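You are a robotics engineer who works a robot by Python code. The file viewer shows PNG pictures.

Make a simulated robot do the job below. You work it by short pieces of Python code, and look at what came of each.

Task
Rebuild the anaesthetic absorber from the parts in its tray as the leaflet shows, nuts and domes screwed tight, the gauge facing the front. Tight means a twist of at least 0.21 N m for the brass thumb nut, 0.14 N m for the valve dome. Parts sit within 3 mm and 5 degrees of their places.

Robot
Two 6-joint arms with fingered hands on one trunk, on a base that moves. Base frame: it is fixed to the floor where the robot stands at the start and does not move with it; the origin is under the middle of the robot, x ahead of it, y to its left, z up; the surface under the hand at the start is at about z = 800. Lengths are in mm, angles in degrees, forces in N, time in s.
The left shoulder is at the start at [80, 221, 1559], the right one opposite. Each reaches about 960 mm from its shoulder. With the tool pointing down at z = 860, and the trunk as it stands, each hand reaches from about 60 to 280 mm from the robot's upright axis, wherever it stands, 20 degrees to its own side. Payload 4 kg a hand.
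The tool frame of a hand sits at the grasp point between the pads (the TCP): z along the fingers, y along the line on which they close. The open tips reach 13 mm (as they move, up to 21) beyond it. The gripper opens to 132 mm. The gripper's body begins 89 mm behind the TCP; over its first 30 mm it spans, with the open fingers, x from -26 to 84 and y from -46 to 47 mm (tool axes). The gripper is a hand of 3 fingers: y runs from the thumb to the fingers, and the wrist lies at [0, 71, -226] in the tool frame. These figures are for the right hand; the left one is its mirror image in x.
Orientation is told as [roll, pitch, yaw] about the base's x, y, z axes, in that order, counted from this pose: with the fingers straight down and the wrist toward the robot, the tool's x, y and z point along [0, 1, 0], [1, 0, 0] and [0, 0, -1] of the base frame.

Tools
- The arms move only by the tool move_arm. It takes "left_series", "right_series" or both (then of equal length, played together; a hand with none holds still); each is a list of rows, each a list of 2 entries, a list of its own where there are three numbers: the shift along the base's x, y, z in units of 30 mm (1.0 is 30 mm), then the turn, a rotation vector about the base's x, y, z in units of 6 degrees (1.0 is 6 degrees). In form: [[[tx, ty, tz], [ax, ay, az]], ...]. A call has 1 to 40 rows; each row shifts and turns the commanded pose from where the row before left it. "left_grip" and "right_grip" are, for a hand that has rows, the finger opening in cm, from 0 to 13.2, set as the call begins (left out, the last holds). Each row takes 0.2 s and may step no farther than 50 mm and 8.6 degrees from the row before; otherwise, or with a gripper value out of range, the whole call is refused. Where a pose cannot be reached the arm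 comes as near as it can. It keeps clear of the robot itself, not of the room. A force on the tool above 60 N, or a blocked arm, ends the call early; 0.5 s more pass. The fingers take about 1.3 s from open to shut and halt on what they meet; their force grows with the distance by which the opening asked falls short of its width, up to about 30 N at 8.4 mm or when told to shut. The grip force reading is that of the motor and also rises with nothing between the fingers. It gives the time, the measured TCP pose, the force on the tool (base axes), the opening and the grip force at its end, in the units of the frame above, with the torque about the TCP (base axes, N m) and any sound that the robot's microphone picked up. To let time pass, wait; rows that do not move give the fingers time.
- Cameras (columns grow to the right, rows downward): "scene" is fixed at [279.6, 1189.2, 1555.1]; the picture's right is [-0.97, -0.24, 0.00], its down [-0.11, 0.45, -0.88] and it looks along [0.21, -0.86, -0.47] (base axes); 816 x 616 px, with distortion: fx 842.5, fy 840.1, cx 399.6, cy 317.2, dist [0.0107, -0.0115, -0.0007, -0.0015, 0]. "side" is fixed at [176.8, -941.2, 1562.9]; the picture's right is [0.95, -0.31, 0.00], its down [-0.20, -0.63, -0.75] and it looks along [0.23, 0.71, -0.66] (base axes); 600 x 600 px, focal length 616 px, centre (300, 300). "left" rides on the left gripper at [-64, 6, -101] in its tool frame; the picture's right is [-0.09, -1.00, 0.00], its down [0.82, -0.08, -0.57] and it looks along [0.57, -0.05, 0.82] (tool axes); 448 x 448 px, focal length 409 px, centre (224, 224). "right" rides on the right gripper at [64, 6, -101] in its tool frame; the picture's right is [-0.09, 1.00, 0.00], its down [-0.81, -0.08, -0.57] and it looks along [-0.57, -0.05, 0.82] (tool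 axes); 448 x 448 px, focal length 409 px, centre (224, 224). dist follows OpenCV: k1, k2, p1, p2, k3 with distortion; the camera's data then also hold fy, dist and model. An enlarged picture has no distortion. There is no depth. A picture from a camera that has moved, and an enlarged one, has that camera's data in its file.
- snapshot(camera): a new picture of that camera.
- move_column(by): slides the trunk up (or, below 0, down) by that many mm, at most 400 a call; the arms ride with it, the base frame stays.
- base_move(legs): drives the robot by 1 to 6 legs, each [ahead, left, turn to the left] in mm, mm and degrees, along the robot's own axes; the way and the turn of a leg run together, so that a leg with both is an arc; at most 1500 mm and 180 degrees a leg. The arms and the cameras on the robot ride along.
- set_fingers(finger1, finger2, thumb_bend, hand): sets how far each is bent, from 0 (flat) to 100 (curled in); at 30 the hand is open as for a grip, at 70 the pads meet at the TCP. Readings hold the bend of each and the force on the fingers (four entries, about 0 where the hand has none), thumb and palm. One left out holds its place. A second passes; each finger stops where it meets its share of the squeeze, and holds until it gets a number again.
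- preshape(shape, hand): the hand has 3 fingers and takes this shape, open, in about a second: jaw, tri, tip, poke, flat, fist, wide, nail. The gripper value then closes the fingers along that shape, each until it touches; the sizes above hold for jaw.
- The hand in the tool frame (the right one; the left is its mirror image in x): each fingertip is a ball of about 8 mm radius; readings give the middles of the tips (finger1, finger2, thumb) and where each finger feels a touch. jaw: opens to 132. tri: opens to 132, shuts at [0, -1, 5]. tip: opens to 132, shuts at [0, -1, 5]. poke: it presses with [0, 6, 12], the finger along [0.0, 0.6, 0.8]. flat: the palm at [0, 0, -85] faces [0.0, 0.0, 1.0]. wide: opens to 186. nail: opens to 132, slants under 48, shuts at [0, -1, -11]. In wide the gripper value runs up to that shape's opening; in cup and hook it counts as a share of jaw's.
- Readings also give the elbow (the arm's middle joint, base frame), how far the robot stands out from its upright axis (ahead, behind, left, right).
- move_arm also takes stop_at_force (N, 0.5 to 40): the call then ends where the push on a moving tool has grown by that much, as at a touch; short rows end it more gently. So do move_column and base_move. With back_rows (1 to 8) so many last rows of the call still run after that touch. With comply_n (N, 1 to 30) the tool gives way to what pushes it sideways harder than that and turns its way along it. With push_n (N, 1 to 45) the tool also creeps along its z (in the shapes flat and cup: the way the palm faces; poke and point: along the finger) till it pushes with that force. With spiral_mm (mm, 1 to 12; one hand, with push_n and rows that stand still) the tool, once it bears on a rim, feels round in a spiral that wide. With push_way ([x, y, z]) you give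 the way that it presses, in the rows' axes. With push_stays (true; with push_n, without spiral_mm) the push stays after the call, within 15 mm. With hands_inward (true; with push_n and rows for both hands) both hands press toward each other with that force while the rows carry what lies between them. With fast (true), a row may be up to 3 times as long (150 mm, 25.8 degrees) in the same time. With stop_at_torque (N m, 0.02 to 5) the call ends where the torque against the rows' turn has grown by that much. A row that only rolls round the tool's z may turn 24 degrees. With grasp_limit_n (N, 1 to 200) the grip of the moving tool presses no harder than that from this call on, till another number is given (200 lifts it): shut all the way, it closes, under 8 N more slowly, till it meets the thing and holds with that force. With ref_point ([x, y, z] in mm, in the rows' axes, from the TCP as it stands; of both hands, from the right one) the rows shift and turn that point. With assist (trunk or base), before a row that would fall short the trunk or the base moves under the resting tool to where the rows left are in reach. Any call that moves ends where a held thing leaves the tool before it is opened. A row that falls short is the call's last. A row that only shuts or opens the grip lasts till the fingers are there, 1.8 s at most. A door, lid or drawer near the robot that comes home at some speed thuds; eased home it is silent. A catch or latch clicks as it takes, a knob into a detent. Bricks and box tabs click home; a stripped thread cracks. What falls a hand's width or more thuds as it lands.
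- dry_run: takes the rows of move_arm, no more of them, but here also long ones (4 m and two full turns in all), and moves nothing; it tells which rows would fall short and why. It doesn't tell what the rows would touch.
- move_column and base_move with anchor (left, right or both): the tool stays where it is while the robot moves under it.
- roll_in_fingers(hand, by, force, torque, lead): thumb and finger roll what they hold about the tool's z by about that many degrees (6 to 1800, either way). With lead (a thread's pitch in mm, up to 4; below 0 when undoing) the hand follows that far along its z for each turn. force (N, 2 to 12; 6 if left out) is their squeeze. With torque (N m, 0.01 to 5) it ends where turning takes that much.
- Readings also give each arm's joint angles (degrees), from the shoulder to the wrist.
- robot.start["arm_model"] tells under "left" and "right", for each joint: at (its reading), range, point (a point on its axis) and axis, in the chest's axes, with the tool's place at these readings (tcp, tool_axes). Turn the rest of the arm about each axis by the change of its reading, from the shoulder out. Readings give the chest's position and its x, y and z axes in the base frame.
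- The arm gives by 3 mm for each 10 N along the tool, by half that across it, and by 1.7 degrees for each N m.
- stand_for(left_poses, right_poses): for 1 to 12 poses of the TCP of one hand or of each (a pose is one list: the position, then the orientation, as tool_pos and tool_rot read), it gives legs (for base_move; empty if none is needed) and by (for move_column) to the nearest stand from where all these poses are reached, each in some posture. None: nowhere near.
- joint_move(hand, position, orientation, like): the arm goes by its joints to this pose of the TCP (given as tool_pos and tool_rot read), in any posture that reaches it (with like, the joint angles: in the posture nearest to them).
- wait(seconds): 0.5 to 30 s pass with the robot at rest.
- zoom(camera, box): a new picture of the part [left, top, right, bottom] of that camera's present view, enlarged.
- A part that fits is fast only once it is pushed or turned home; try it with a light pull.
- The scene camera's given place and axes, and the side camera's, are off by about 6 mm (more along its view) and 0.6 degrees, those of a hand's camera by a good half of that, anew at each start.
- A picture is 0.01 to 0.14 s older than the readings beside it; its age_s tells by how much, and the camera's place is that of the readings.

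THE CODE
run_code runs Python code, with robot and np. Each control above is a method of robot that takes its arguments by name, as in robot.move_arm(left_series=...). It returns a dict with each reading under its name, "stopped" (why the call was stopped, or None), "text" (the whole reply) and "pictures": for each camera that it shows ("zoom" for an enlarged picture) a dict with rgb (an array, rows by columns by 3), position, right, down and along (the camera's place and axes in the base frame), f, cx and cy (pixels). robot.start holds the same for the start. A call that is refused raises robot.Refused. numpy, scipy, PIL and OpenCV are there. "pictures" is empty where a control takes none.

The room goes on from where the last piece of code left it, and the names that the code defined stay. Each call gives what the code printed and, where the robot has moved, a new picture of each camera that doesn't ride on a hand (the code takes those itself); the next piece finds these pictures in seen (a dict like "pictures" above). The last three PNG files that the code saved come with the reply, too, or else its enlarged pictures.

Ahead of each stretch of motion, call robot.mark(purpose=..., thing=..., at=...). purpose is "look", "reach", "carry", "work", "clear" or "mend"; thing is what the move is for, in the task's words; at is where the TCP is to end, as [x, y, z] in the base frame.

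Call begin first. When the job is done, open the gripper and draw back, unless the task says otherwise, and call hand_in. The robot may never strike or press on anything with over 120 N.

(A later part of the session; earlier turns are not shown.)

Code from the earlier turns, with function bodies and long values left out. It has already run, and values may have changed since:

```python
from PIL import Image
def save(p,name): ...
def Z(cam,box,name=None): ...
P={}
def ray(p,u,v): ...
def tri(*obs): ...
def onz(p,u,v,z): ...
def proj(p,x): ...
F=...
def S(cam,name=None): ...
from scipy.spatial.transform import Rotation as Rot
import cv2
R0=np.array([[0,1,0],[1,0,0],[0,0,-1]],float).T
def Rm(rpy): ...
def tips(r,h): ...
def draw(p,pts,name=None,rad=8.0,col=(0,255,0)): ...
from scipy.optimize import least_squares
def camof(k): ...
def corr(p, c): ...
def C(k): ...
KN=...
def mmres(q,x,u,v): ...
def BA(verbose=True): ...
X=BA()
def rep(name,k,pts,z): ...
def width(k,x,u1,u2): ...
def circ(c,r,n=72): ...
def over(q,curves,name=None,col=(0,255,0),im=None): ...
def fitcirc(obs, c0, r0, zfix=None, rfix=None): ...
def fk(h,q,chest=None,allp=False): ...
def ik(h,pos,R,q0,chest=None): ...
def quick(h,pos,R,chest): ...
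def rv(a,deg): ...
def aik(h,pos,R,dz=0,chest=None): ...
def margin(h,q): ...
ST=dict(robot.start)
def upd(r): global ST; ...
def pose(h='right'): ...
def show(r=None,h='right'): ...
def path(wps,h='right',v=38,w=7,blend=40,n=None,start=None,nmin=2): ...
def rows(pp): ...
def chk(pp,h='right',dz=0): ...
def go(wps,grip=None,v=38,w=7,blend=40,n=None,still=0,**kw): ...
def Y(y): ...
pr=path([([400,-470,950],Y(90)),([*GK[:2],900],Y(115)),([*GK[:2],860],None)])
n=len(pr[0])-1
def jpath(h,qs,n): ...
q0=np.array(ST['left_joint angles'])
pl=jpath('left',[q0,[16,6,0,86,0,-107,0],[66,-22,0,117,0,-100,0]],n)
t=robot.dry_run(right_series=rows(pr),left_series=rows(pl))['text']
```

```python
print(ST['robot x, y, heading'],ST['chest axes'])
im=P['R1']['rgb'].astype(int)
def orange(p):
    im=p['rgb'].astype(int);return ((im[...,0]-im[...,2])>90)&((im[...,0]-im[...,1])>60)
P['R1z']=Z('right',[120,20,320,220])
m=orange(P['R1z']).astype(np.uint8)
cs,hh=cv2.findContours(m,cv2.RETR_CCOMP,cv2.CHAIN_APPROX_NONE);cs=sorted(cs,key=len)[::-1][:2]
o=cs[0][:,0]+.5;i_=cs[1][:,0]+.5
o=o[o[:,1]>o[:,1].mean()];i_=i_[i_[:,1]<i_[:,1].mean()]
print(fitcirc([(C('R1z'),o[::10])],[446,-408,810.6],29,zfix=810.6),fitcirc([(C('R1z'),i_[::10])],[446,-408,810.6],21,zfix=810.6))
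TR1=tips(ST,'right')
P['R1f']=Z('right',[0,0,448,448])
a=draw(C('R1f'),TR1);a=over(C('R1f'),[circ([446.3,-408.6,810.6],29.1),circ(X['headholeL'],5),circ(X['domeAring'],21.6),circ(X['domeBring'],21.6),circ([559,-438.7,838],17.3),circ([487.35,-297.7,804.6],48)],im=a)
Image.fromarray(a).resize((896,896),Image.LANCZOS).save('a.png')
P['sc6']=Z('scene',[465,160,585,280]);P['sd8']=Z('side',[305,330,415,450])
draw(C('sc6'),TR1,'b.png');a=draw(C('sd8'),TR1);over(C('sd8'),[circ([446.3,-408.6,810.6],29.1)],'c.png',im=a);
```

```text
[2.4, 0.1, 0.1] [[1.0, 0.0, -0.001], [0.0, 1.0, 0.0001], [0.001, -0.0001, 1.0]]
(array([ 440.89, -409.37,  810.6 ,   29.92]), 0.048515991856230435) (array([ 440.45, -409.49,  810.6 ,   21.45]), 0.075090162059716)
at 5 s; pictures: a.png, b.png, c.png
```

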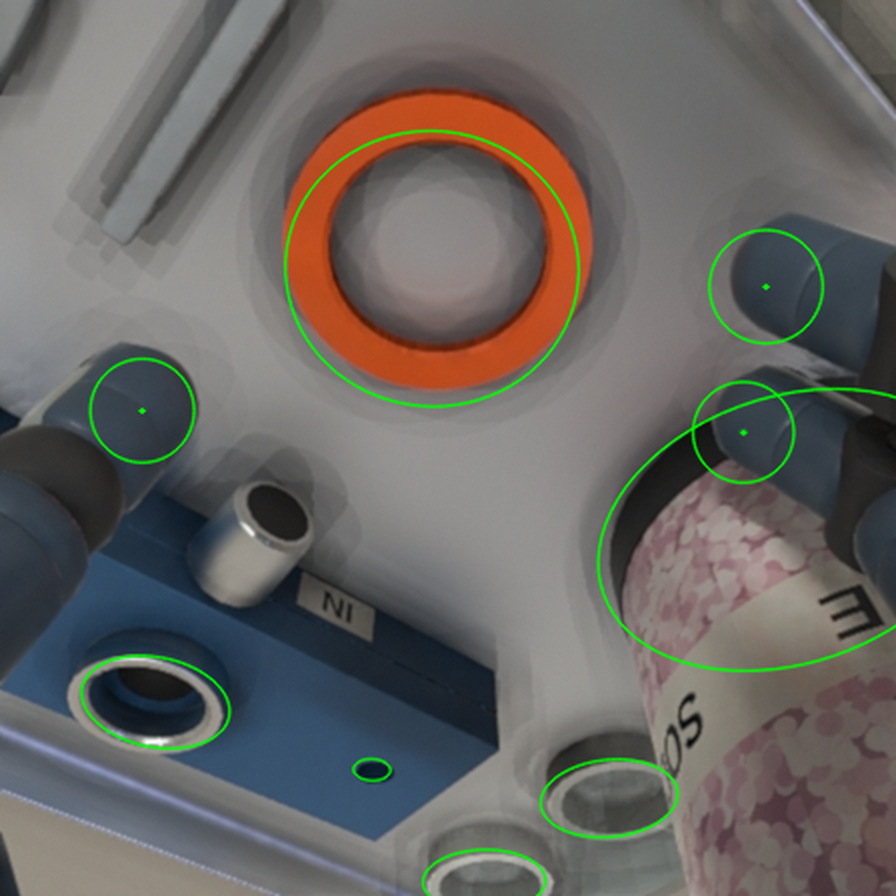

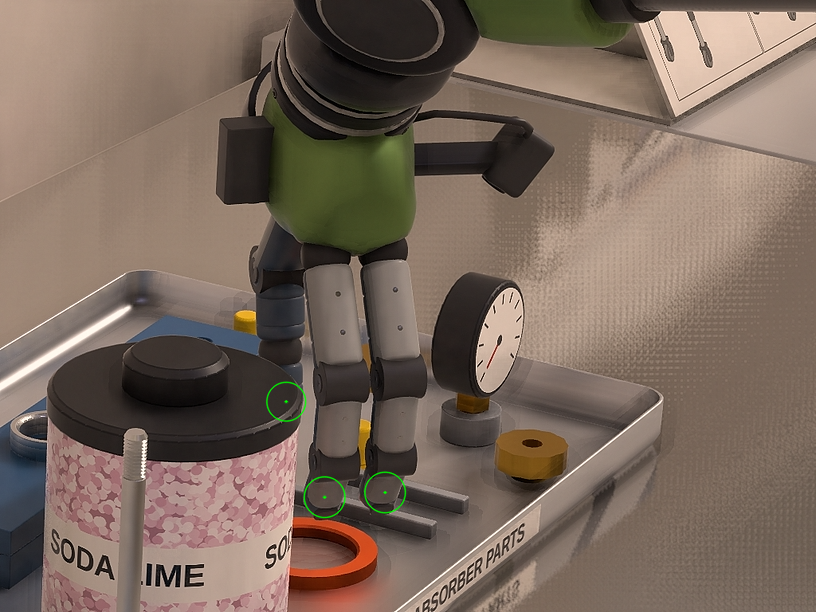

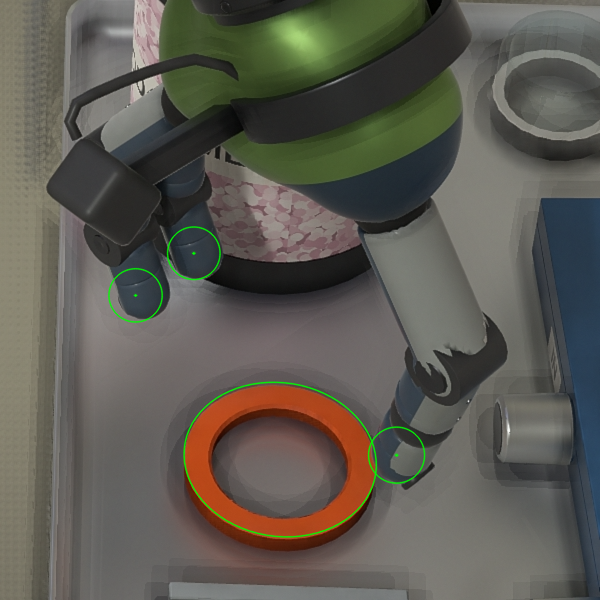

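```python
P['R1a']=Z('right',[0,160,150,310]);P['R1b']=Z('right',[320,95,448,275]);P['R1c']=Z('right',[20,270,270,448]);P['R1d']=Z('right',[200,330,350,448])
print([P[k]['rgb'].shape for k in ['R1a','R1b','R1c','R1d']])
Image.fromarray(np.hstack([P['R1a']['rgb'],P['R1b']['rgb']])).save('a.png')
Image.fromarray(np.hstack([P['R1c']['rgb'],P['R1d']['rgb']])).save('b.png')
```

```text
[(448, 448, 3), (448, 448, 3), (448, 448, 3), (448, 448, 3)]
at 5 s; pictures: a.png, b.png
```

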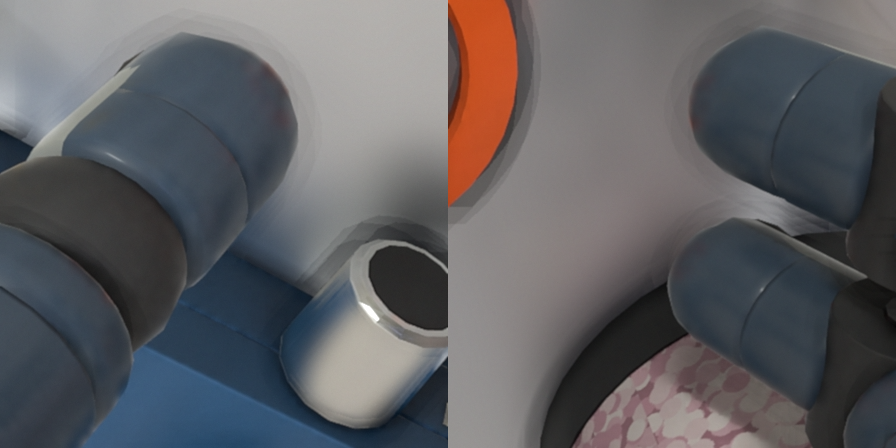

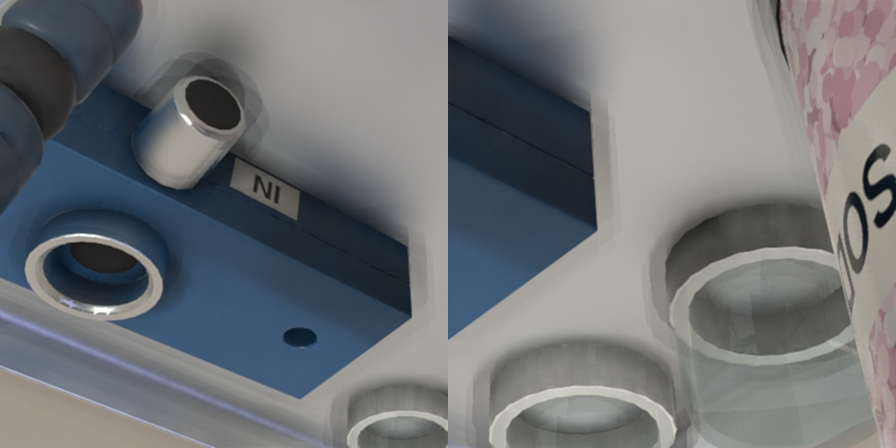

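```python
gc=fitcirc([(C('R1z'),o[::10])],[446,-408,810.6],29,zfix=810.6)[0]
ug=proj(C('R1z'),gc[:3])
F['gasket']=[('R1z',*ug),('sd8',*proj(C('sd8'),[446.3,-408.6,810.6])),('sc4',*proj(C('sc4'),[446.26,-408.55,810.55]))]
F['headholeL']+=[('R1c',300,337)];F['headcFL']+=[('R1c',411,318)];F['headcBL']+=[('R1c',302,398)]
F['domeAring']+=[('R1d',770-448,305)]
F['seatL']=[('R1c',95,276),('sd2',328,490)]
F['portL']=[('R1a',414,287),('sd8',499,429)]
KN+=[('R1a',TR1[2],211,118),('R1b',TR1[0],315,103),('R1b',TR1[1],285,283),('sc6',TR1[0],386,489),('sc6',TR1[1],326,494),('sd8',TR1[0],143,293),('sd8',TR1[1],200,251)]
X=BA()
print(fitcirc([(C('R1z'),o[::10])],[446,-408,810.6],29,zfix=X['gasket'][2]))
```

```text
{'scene': array([ 0.38,  4.75,  2.08, -0.44,  0.01, -0.06]), 'side': array([ 2.74, -4.25,  4.46,  0.33,  0.3 ,  0.13]), 'left': array([ 0.,  0., -0.,  0.,  0., -0.]), 'right': array([-1.49,  1.72,  5.72,  0.05,  0.06,  0.01])}
scL [-0.43  0.22]; scL [-0.23 -1.23]; scL [-0.09  0.09]; scR [-0.67 -0.3 ]; scR [ 0.01 -0.39]; sdL [-0.11  0.43]; sdL [ 0.13 -0.2 ]; sdL [-0.35 -0.37]; sdR [0.66 1.08]; sdR [ 0.95 -2.1 ]; R1a [-0.8  -0.29]; R1b [ 0.35 -1.  ]; R1b [-0.    0.39]; sc6 [-0.9   0.85]; sc6 [-1.11  0.71]; sd8 [-1.92  0.14]; sd8 [-1.57  0.11]; 
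spigot [485.27  -5.79 839.81] [0.2, 0.2]
rodLbase [498.47  93.28 820.22] [0.1, 0.1]
rodRbase [ 471.79 -104.88  820.19] [0.2, 0.1]
rodLtop [498.69  93.14 986.13] [0.1, 0.1]
rodRtop [ 472.09 -104.91  986.04] [0.4, 0.2]
post [ 546.67  -14.49 1018.63] [0.2, 0.2]
postbase [546.68 -14.2  820.24] [0.3, 0.3]
cFL [428.01 125.77 819.07] [0.2, 0.3]
cBL [574.52 106.06 819.07] [0.1, 0.1]
cFR [ 395.41 -119.42  818.99] [0.6, 0.6]
nutA [ 363.81 -516.87  819.12] [0.1, 0.1]
nutB [ 436.82 -598.6   819.14] [0.2, 0.2]
discA [ 436.42 -508.58  823.92] [0.1, 0.1]
discB [ 500.59 -620.83  823.92] [0.1, 0.1]
headholeL [ 577.68 -379.86  830.15] [0.0, 0.2, 0.3]
headcFL [ 557.78 -352.43  830.21] [0.2, 0.5, 0.4]
headcBL [ 610.08 -369.58  829.93] [0.4, 0.4, 0.2]
domeBring [ 651.93 -317.29  814.12] [0.1, 0.1]
domeAring [ 591.11 -298.71  814.15] [0.1, 0.3, 0.3]
gasket [ 445.49 -408.99  810.  ] [1.1, 0.5, 0.4]
seatL [ 557.44 -440.11  839.2 ] [0.2, 0.2]
portL [ 510.49 -424.19  817.16] [0.0, 0.0]
(array([ 444.39, -409.44,  810.  ,   29.3 ]), 0.047295876992492235)
at 5 s; pictures: none, as the robot has not moved
```

```python
robot.mark(purpose='reach',thing='gasket',at=[444.7,-409.3,817])
go([([444.7,-409.3,823],Y(115))],v=15)
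r=go([([444.7,-409.3,813],None)],n=6,stop_at_force=3)
P['R2']=Z('right',[0,0,448,448],'a.png')
```

```text
t 6.7 stop: None | pos [445.3, -410.8, 823.4] rot [0.0, -0.1, 115.0] F [-0.3, -0.3, 0.1] T [0.01, 0.02, 0.02] w 76.1 gf 0.0 ff [0.1, 0.1, 0.0, 0.0, 0.0, 0.1] tips [[12.5, 46.2, 4.6], [-12.3, 45.9, 4.6], [0.8, -47.2, 3.6]] q [20.6, 0.5, 0.0, 72.8, -36.5, -48.7, -117.2] chest [1.3, -0.5, 1558.6]
    ["right joints allow a turn about the tool's z of: [310.0, -30.0]"]
t 8.3 stop: stopped in row 5 (right hand): the force on the tool changed by as much as was asked; the commanded pose now lies on the row's line, as far along as the tool got | pos [444.8, -409.1, 819.3] rot [0.0, -0.2, 115.2] F [-0.7, 0.3, -0.5] T [0.01, 0.04, 0.04] w 76.2 gf 0.1 ff [0.0, 0.2, 0.1, 0.1, 0.0, 0.1] tips [[12.5, 46.2, 4.6], [-12.3, 45.9, 4.6], [0.8, -47.2, 3.6]] q [20.5, 0.8, 0.0, 71.6, -37.0, -47.9, -116.3] chest [1.6, -0.7, 1558.6]
    ["right joints allow a turn about the tool's z of: [310.0, -30.0]", "stopped in row 5 (right hand): the force on the tool changed by as much as was asked; the commanded pose now lies on the row's line, as far along as the tool got"]
at 8 s; pictures: scene, side, a.png
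```

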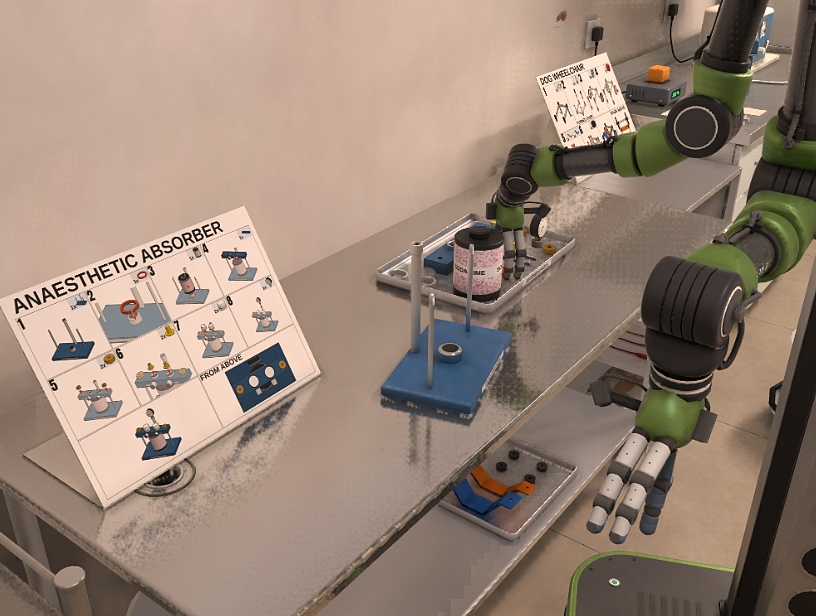

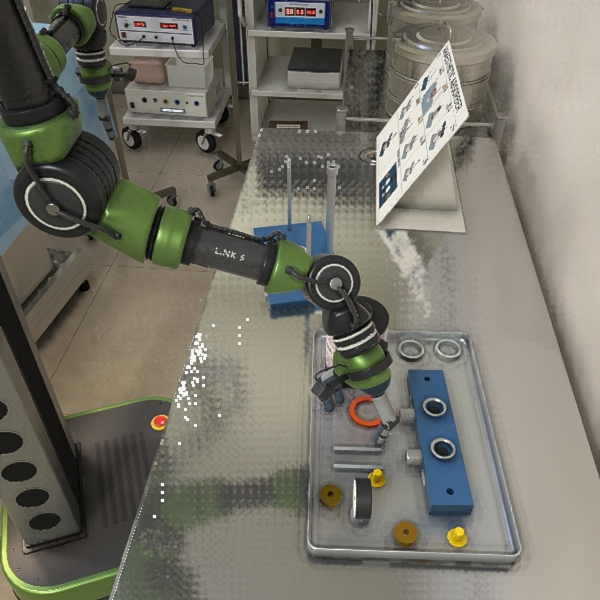

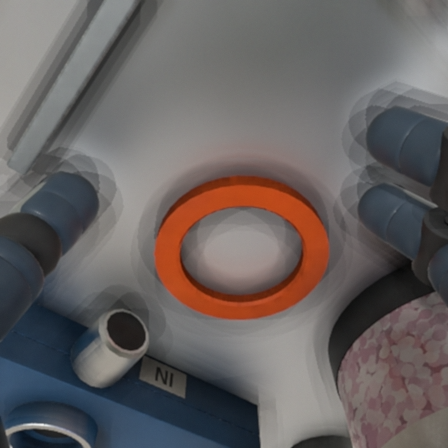

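```python
P['sc7']=Z('scene',[480,195,570,285]);P['sd9']=Z('side',[310,355,420,465])
TR2=tips(ST,'right')
a=draw(C('sc7'),TR2);over(C('sc7'),[circ([445.5,-409,810],29.1)],'a.png',im=a)
a=draw(C('sd9'),TR2);over(C('sd9'),[circ([445.5,-409,810],29.1),circ(X['seatL'],17.3)],'b.png',im=a)
a=draw(C('R2'),TR2);a=over(C('R2'),[circ([445.5,-409,810],29.1),circ(X['seatL'],17.3),circ([487,-297.7,804.1],48)],im=a);Image.fromarray(a).resize((896,896),Image.LANCZOS).save('c.png')
print(r['text'])
```

```text
t: 8.3
left_tool_pos: [206.8, 503.1, 962.5]
left_tool_rot: [0.3, -34.7, 65.9]
left_wrist_force: [-1.3, 0.3, -0.5]
left_wrist_torque: [-0.01, -0.01, -0.01]
left_grip_width: 131.9
left_grasp_force: 0.0
left_shape: jaw
left_bend: [30.0, 30.0, 30.0]
left_finger forces: [0.0, 0.0, 0.0, 0.0, 0.1, 0.1]
left_fingertips: [[-12.0, 73.7, 5.0], [12.3, 73.7, 4.8], [-0.5, -74.7, 3.8]]
left_joint angles: [65.9, -22.0, 0.0, 116.8, -0.1, -100.1, 0.1]
left_elbow: [34.7, 126.3, 1198.2]
right_tool_pos: [444.8, -409.1, 819.3]
right_tool_rot: [0.0, -0.2, 115.2]
right_wrist_force: [-0.7, 0.3, -0.5]
right_wrist_torque: [0.01, 0.04, 0.04]
right_grip_width: 76.2
right_grasp_force: 0.1
right_shape: jaw
right_bend: [47.0, 47.0, 47.0]
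right_finger forces: [0.0, 0.2, 0.1, 0.1, 0.0, 0.1]
right_fingertips: [[12.5, 46.2, 4.6], [-12.3, 45.9, 4.6], [0.8, -47.2, 3.6]]
right_joint angles: [20.5, 0.8, 0.0, 71.6, -37.0, -47.9, -116.3]
right_elbow: [117.9, -234.3, 1185.8]
right joints allow a turn about the tool's z of: [310.0, -30.0]
trunk travel left (down, up): [-812.0, 28.0]
robot x, y, heading: [2.4, 0.1, 0.1]
stands out: [488.0, 290.0, 580.0, 483.0]
chest position: [1.6, -0.7, 1558.6]
chest axes: [[1.0, 0.0, -0.0013], [0.0, 1.0, 0.0002], [0.0013, -0.0002, 1.0]]
stopped in row 5 (right hand): the force on the tool changed by as much as was asked; the commanded pose now lies on the row's line, as far along as the tool got
at 8 s; pictures: a.png, b.png, c.png
```

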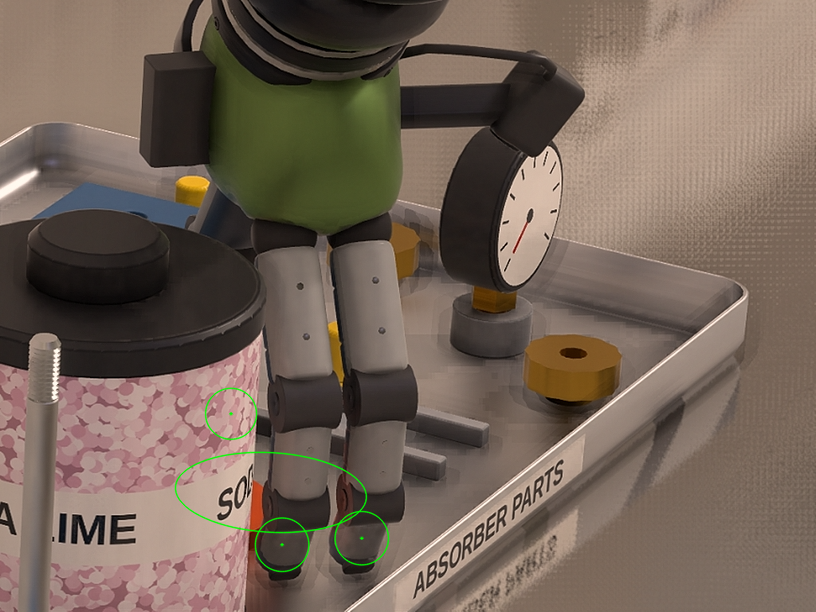

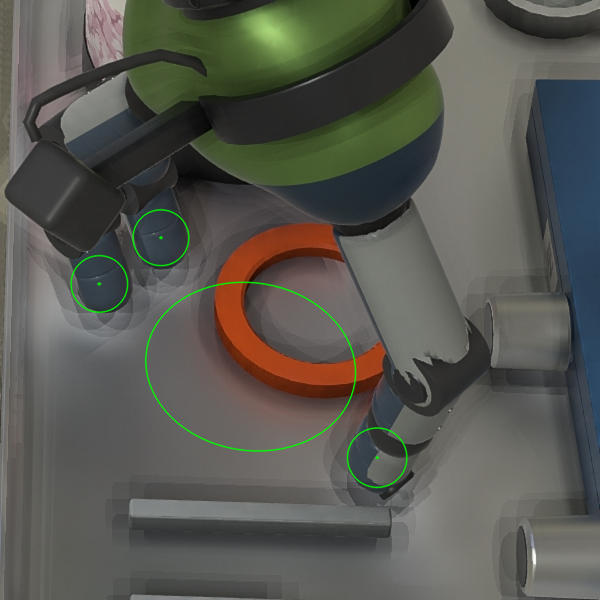

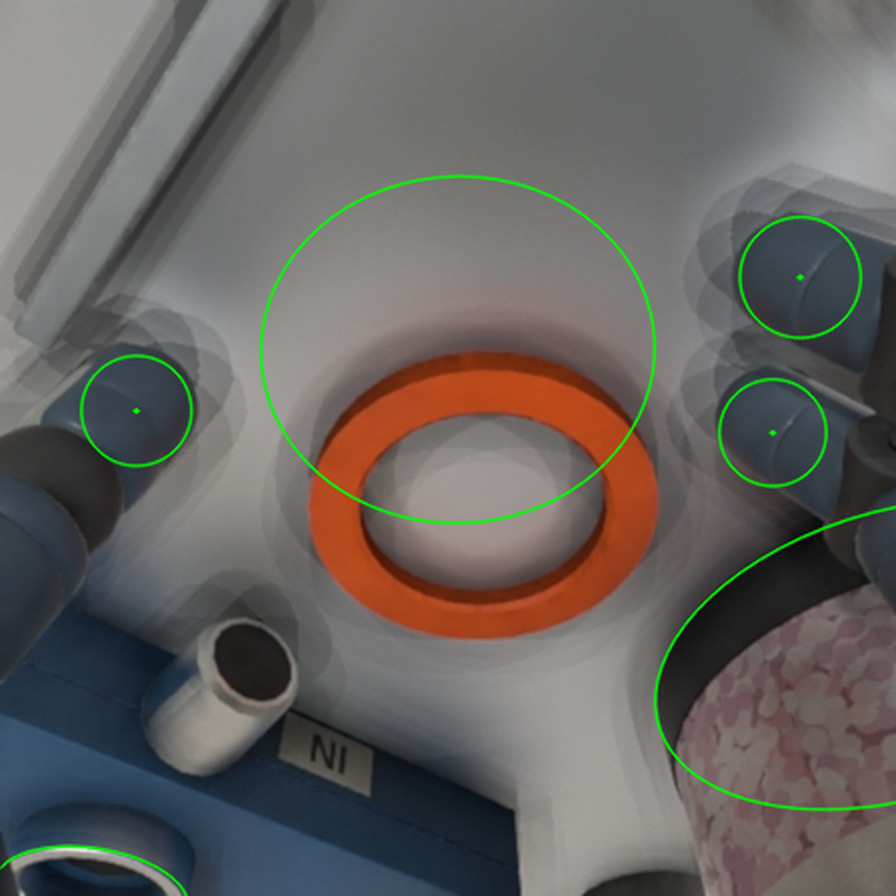

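```python
r=upd(robot.wait(seconds=0.5));show(r)
P['R3']=Z('right',[130,130,350,350]);P['sd10']=Z('side',[320,365,420,465])
Image.fromarray(P['R3']['rgb']).resize((896,896),Image.LANCZOS).save('a.png');save(P['sd10'],'b.png')
```

```text
t 8.8 stop: None | pos [445.2, -410.0, 819.9] rot [0.0, -0.2, 115.0] F [0.3, -0.3, -0.1] T [-0.01, 0.02, -0.01] w 76.2 gf 0.1 ff [0.0, 0.0, 0.1, 0.0, 0.1, 0.1] tips [[12.5, 46.2, 4.6], [-12.3, 45.9, 4.6], [0.8, -47.2, 3.6]] q [20.4, 0.7, 0.0, 71.7, -37.1, -48.0, -116.2] chest [1.3, -0.5, 1558.6]
at 9 s; pictures: scene, side, a.png, b.png
```

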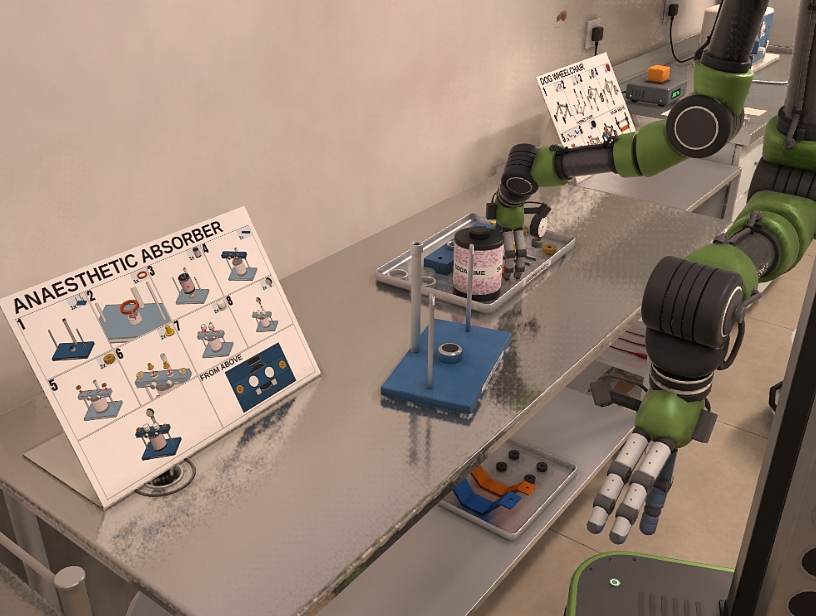

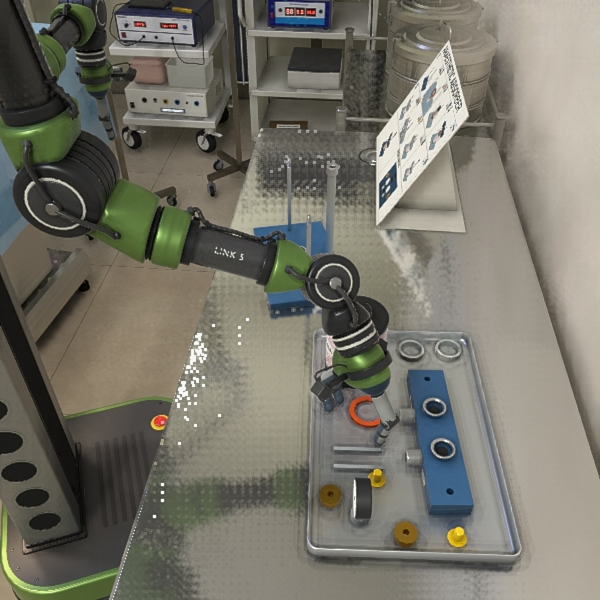

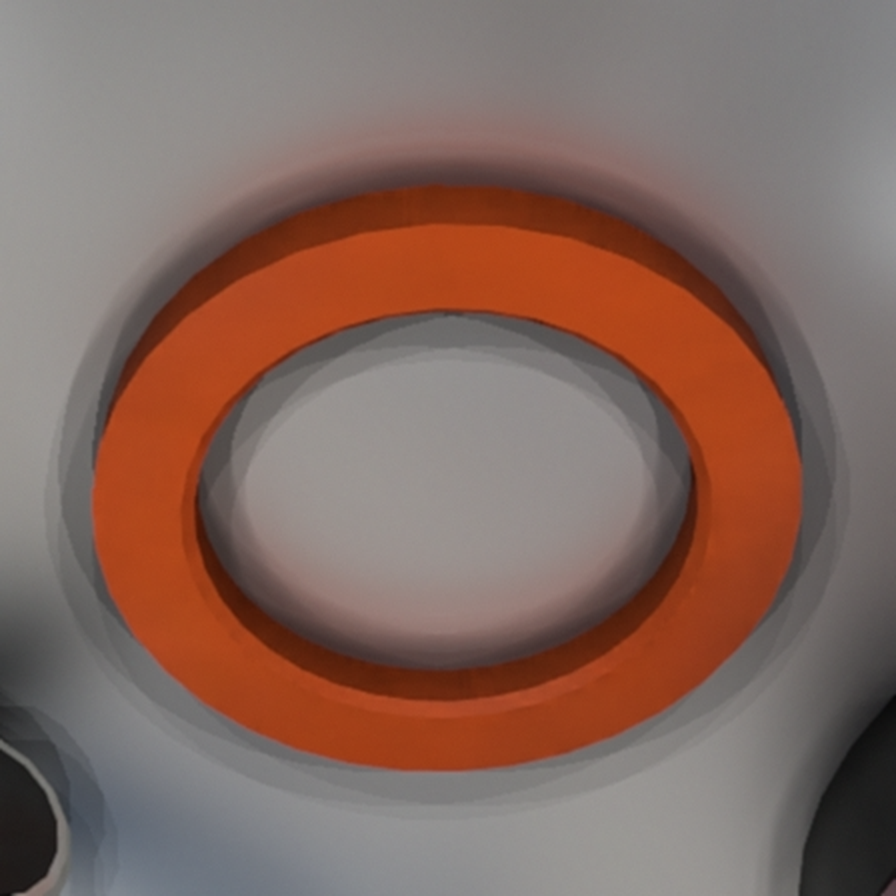

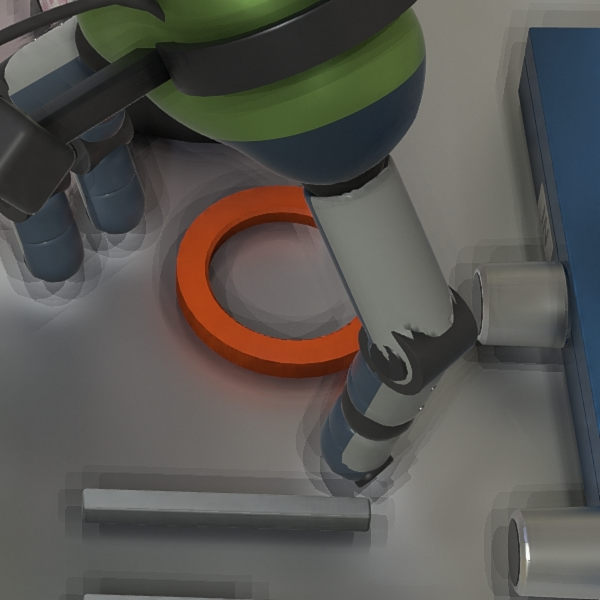

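```python
def circ3(c,r,a,b,n=180):
    return np.array(c)+(circ([0,0,0],r,n))@Rot.from_rotvec([a,b,0],degrees=True).as_matrix().T
def cdist(cu,pts):
    a=cu[:-1];d=cu[1:]-a;out=[]
    for p_ in np.array(pts,float):
        t=np.clip(((p_-a)*d).sum(1)/(d*d).sum(1),0,1);e=p_-(a+t[:,None]*d);i=np.argmin((e*e).sum(1))
        out.append((d[i,0]*e[i,1]-d[i,1]*e[i,0])/np.linalg.norm(d[i]))
    return np.array(out)
def projn(q,xs):
    d=np.asarray(xs,float)-q['position'];z=d@q['along'];return np.c_[q['cx']+q['f']*(d@q['right'])/z,q['cy']+q['f']*(d@q['down'])/z]
def fit3(obs,x0,free_tilt=True):
    def f(x):
        r=[]
        for q,rad,pts in obs:
            s=((x[:3]-q['position'])@q['along'])/q['f']
            r+=list(s*cdist(projn(q,circ3(x[:3],rad,x[3],x[4])),pts))
        return np.r_[r,x[3:]*(1e-3 if free_tilt else 10)]
    s=least_squares(f,np.r_[x0,0.01,0.01]);return s.x,float(np.sqrt(np.mean(s.fun**2)))
o1=np.array([(448,224),(93,500),(802,490),(445,771),(250,272),(650,272),(200,683),(690,683)])/2
i1=np.array([(452,310),(182,510),(711,500),(445,717)])/2
print(fit3([(C('R3'),29.1,o1),(C('R3'),21.4,i1),(C('sd10'),29.1,[(178,262),(285,184),(300,363),(220,330),(215,200)]),(C('sd10'),21.4,[(206,268),(290,212),(305,339)])],[465,-392,810]))
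print(fit3([(C('R3'),29.1,o1),(C('R3'),21.4,i1)],[465,-392,810]))
```

```text
(array([ 471.29, -394.6 ,  810.25,    0.15,    1.2 ]), 0.7090970491274923)
(array([ 470.11, -395.  ,  811.28,    0.82,    0.99]), 0.33328483742423937)
at 9 s; pictures: none, as the robot has not moved
```

```python
g=np.array([470.5,-394.8]);tg=g+3*Y(128)[:2,0]
robot.mark(purpose='mend',thing='gasket',at=[*tg,820])
pp=[([449,-408,824],Y(118)),([*(tg-[5,3]),824],Y(128)),([*tg,821.5],Y(128))]
chk(path(pp,v=10,w=4,blend=5))
r=go(pp,grip=68,v=10,w=4,blend=5,stop_at_force=4)
P['R4']=Z('right',[0,0,448,448]);P['sd11']=Z('side',[320,365,420,465],'b.png')
a=draw(C('R4'),tips(ST,'right'));a=over(C('R4'),[circ([*g,810.3],29.1)],im=a);Image.fromarray(a).resize((896,896),Image.LANCZOS).save('a.png')
```

```text
n 6 margins [55, 54, 51, 46, 42, 42, 42] max joint step 4.7 end q [  19.21    2.1     0.     70.3   -31.47  -41.82 -129.22]
t 10.5 stop: None | pos [468.0, -395.3, 819.4] rot [0.3, 0.0, 128.2] F [0.1, 0.3, -0.1] T [0.02, 0.02, 0.01] w 67.2 gf 0.1 ff [0.1, 0.0, 0.1, 0.0, 0.1, 0.0] tips [[12.0, 41.3, 5.0], [-11.9, 40.1, 5.3], [0.3, -42.8, 3.8]] q [18.9, 1.7, 0.0, 70.8, -31.9, -41.9, -129.0] chest [1.5, -0.5, 1558.6]
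    ["right joints allow a turn about the tool's z of: [320.0, -20.0]"]
at 11 s; pictures: scene, side, b.png, a.png
```

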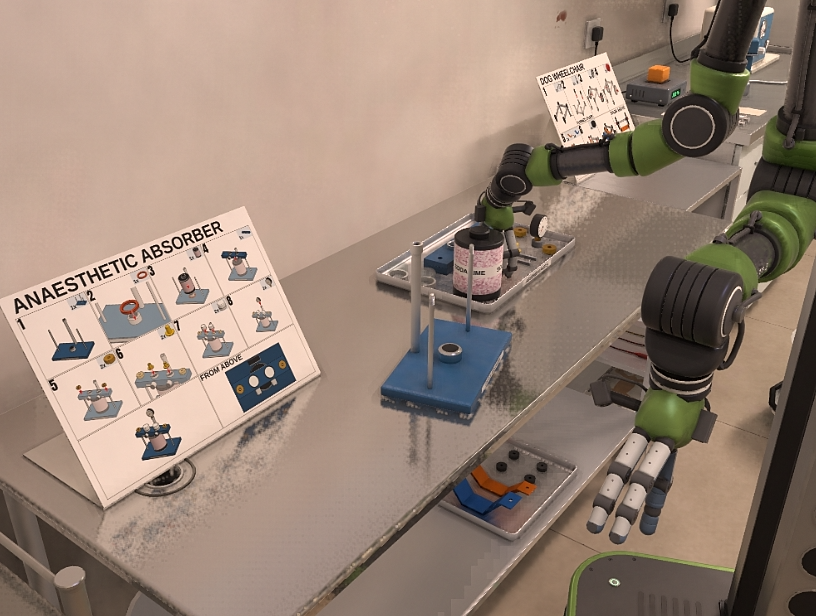

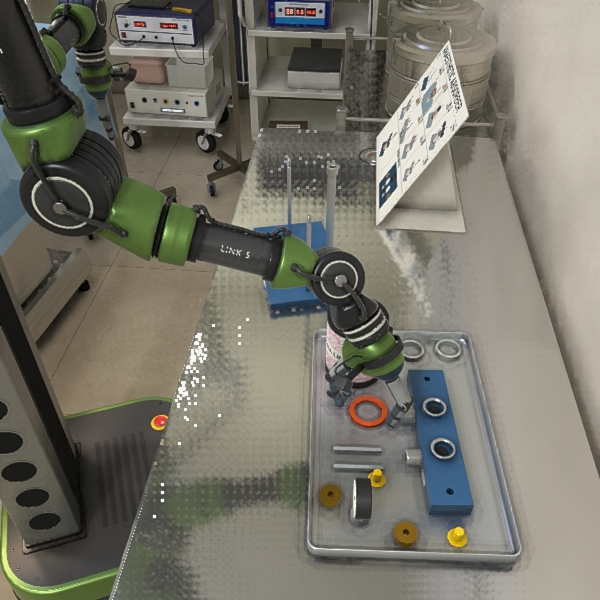

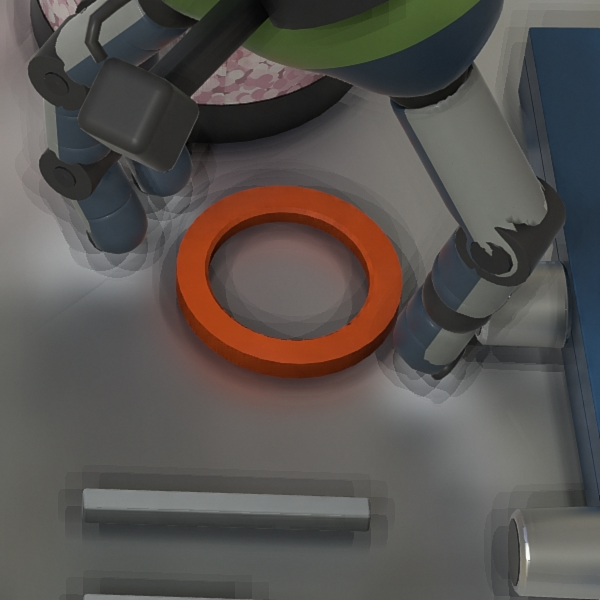

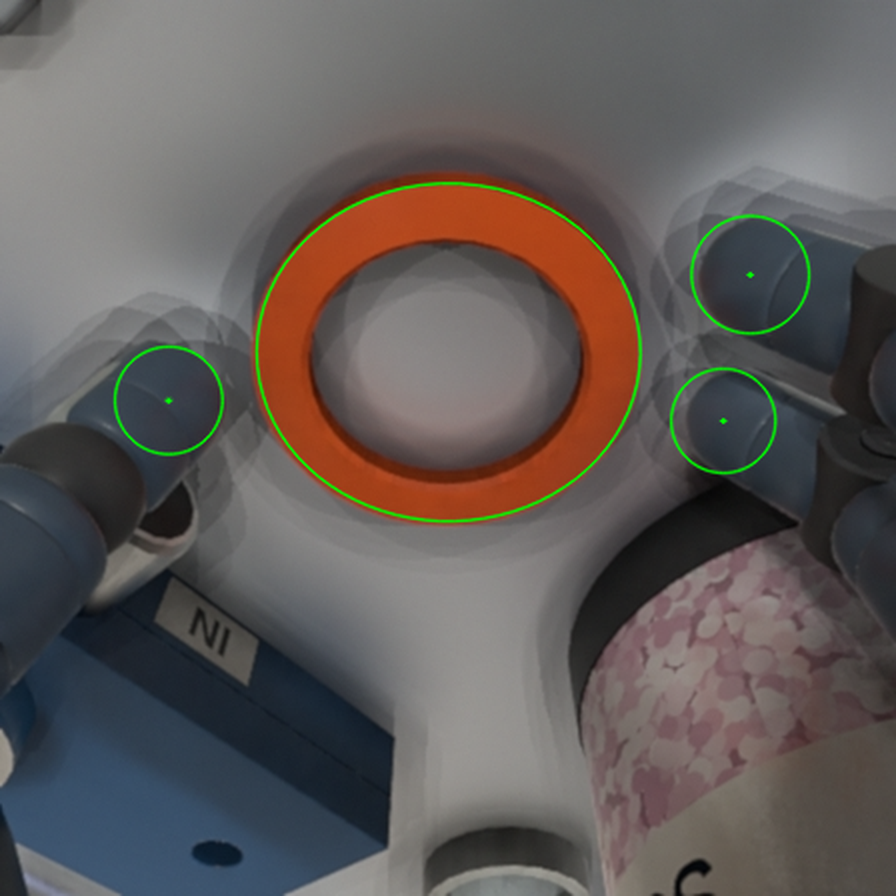

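```python
ZR=[[0,0,0],[0,0,0]]
def do(n=1,**kw):
    if 'grip' in kw: kw['right_grip']=kw.pop('grip')/10
    r=upd(robot.move_arm(right_series=[ZR]*n,**kw));show(r);return r
robot.mark(purpose='reach',thing='gasket',at=[468,-396,818])
do(4,push_n=2)
do(2,grip=0,grasp_limit_n=8,push_n=2)
P['R5']=Z('right',[60,20,400,360],'a.png');P['sd12']=Z('side',[320,365,420,465],'b.png')
```

```text
t 11.9 stop: None | pos [468.1, -395.8, 819.3] rot [0.3, -0.1, 128.2] F [-0.5, -0.5, 3.5] T [0.17, 0.1, 0.04] w 67.1 gf 0.2 ff [1.6, 2.1, 0.0, 0.0, 0.0, 0.0] tips [[12.0, 41.3, 5.0], [-11.9, 40.1, 5.3], [0.3, -42.8, 3.8]] q [19.0, 2.0, 0.0, 70.1, -31.8, -41.6, -128.9] chest [0.9, -0.5, 1558.6]
    ["right joints allow a turn about the tool's z of: [320.0, -20.0]"]
t 13.1 stop: None | pos [467.9, -395.6, 819.6] rot [0.3, 0.0, 128.2] F [-0.5, 0.7, 2.0] T [0.02, -0.01, 0.02] w 49.7 gf 5.0 ff [2.0, 1.3, 0.1, 0.0, 1.1, 0.0] tips [[12.2, 31.0, 5.1], [-11.9, 33.9, 5.3], [-0.3, -34.0, 4.6]] q [19.0, 1.9, 0.0, 70.2, -32.0, -41.6, -128.8] chest [1.0, -0.2, 1558.6]
    ["right joints allow a turn about the tool's z of: [320.0, -20.0]"]
at 13 s; pictures: scene, side, a.png, b.png
```

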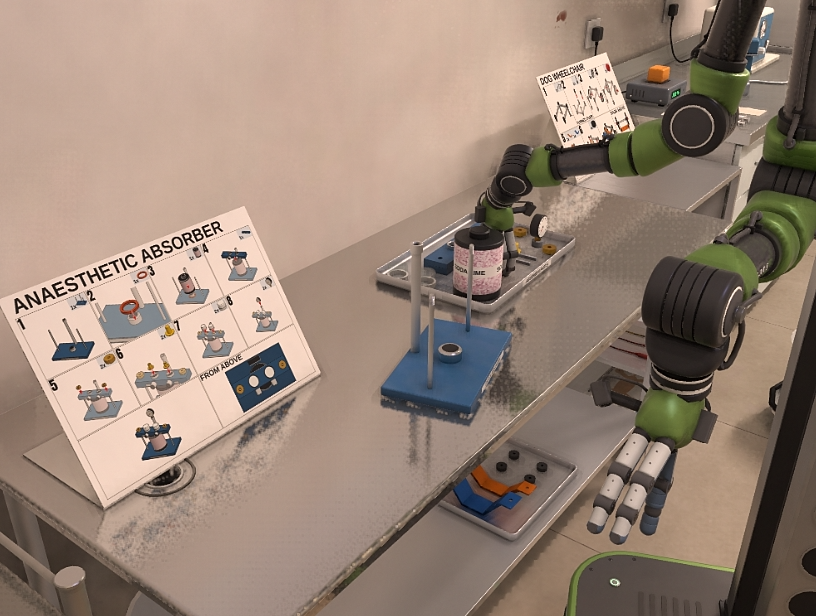

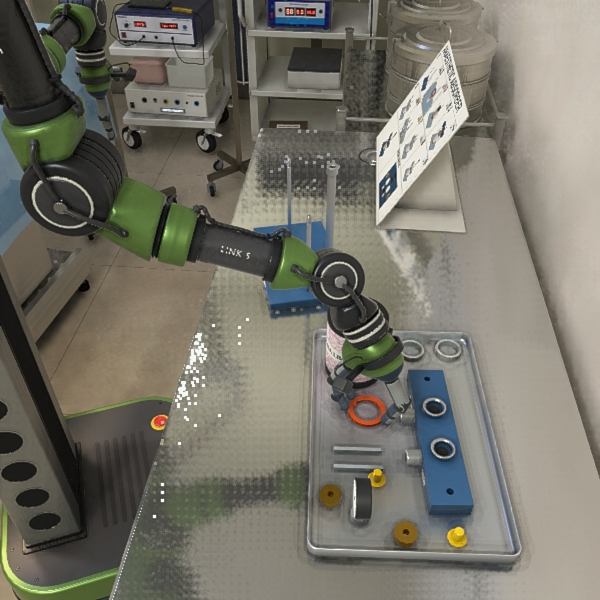

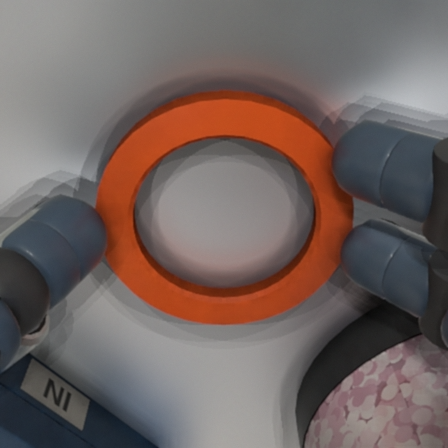

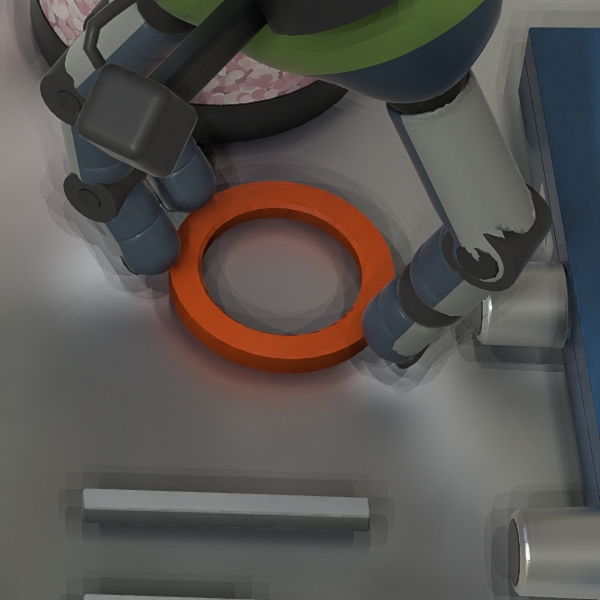

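```python
robot.mark(purpose='carry',thing='gasket',at=[468,-396,845])
r=upd(robot.move_arm(right_series=[[[0,0,d/30],[0,0,0]] for d in (2,4,6,7,6)]));show(r)
P['R6']=Z('right',[60,20,400,360],'a.png');P['sd13']=Z('side',[320,350,420,450],'b.png')
```

```text
t 14.5 stop: stopped in row 5 (right hand): the held thing left the tool; the commanded pose is now the measured one | pos [468.0, -396.6, 827.7] rot [0.3, 0.0, 128.2] F [-0.5, -0.5, 1.0] T [-0.03, -0.01, -0.03] w 28.6 gf 0.1 ff [0.0, 0.1, 0.0, 0.1, 0.0, 0.0] tips [[11.7, 22.6, 5.4], [-11.8, 23.7, 4.3], [-0.1, -23.1, 4.2]] q [19.0, 1.2, 0.0, 72.7, -31.0, -43.0, -130.1] chest [1.4, -0.6, 1558.6]
    ["right joints allow a turn about the tool's z of: [320.0, -20.0]", 'stopped in row 5 (right hand): the held thing left the tool; the commanded pose is now the measured one']
at 15 s; pictures: scene, side, a.png, b.png
```

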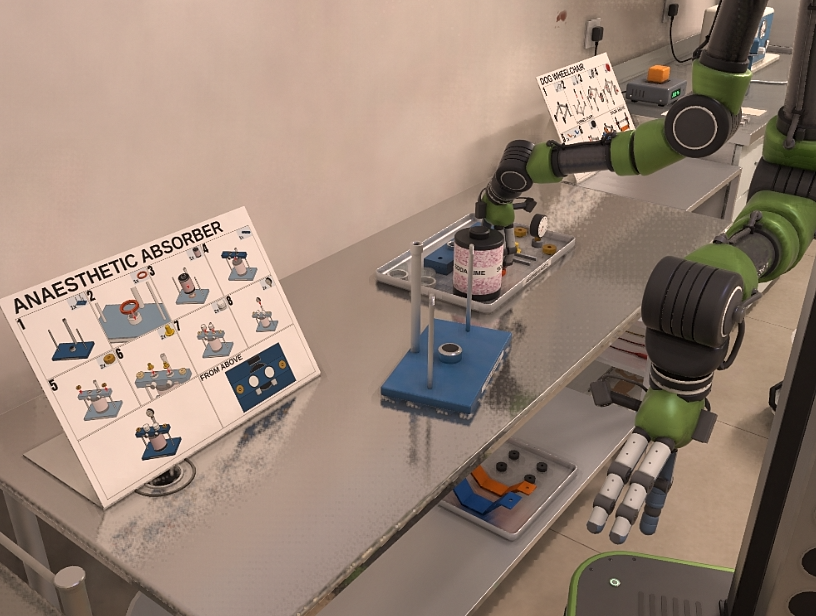

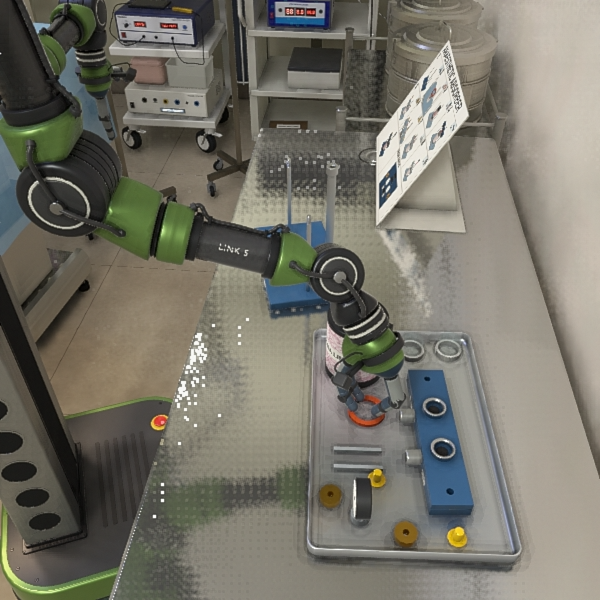

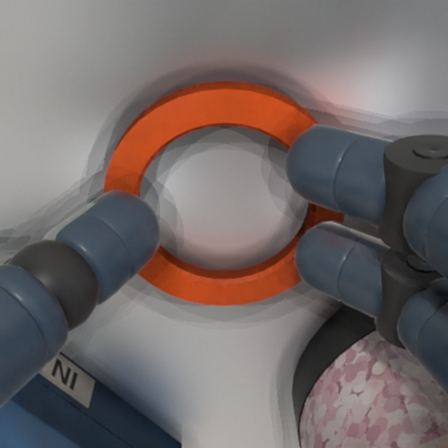

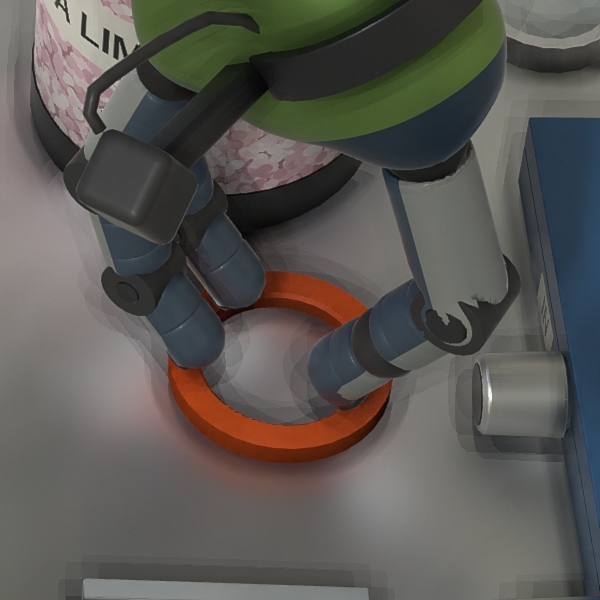

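```python
robot.mark(purpose='mend',thing='gasket',at=[465,-397,852])
go([([465,-397,852],Y(128))],v=15)
r=upd(robot.preshape(shape='nail',hand='right'));show(r)
do(1,grip=62)
P['R7']=Z('right',[0,0,448,448],'a.png');P['sd14']=Z('side',[320,340,420,440],'b.png')
```

```text
t 16.3 stop: None | pos [464.5, -395.1, 850.7] rot [0.3, 0.0, 128.2] F [0.6, 0.2, 1.1] T [0.01, -0.01, 0.01] w 0.1 gf 8.0 ff [0.0, 0.1, 0.0, 0.1, 0.0, 0.0] tips [[11.4, 4.0, 3.8], [-11.6, 4.1, 5.5], [0.4, -3.0, 2.1]] q [19.2, -0.7, 0.0, 78.9, -28.7, -46.8, -133.5] chest [1.4, -0.5, 1558.6]
    ["right joints allow a turn about the tool's z of: [320.0, -20.0]"]
t 17.3 stop: None | pos [464.4, -395.0, 850.6] rot [0.3, 0.0, 128.2] F [0.2, -0.4, 0.3] T [0.04, -0.01, -0.04] w 129.8 gf 0.1 ff [0.0, 0.0, 0.0, 0.0, 0.0, 0.0] tips [[11.7, 70.7, 5.8], [-11.9, 70.2, 7.0], [0.1, -69.5, 5.8]] q [19.2, -0.7, 0.0, 78.9, -28.7, -46.8, -133.4] chest [1.3, -0.5, 1558.6]
t 19.1 stop: None | pos [464.5, -395.0, 850.6] rot [0.3, 0.0, 128.2] F [-1.7, 1.1, -0.5] T [-0.02, 0.02, -0.02] w 62.8 gf 0.0 ff [0.1, 0.1, 0.0, 0.0, 0.1, 0.0] tips [[12.4, 34.3, -0.7], [-12.7, 33.9, -1.2], [0.2, -33.9, -1.7]] q [19.2, -0.7, 0.0, 78.9, -28.7, -46.8, -133.4] chest [1.3, -0.5, 1558.6]
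    ["right joints allow a turn about the tool's z of: [320.0, -20.0]"]
at 19 s; pictures: scene, side, a.png, b.png
```

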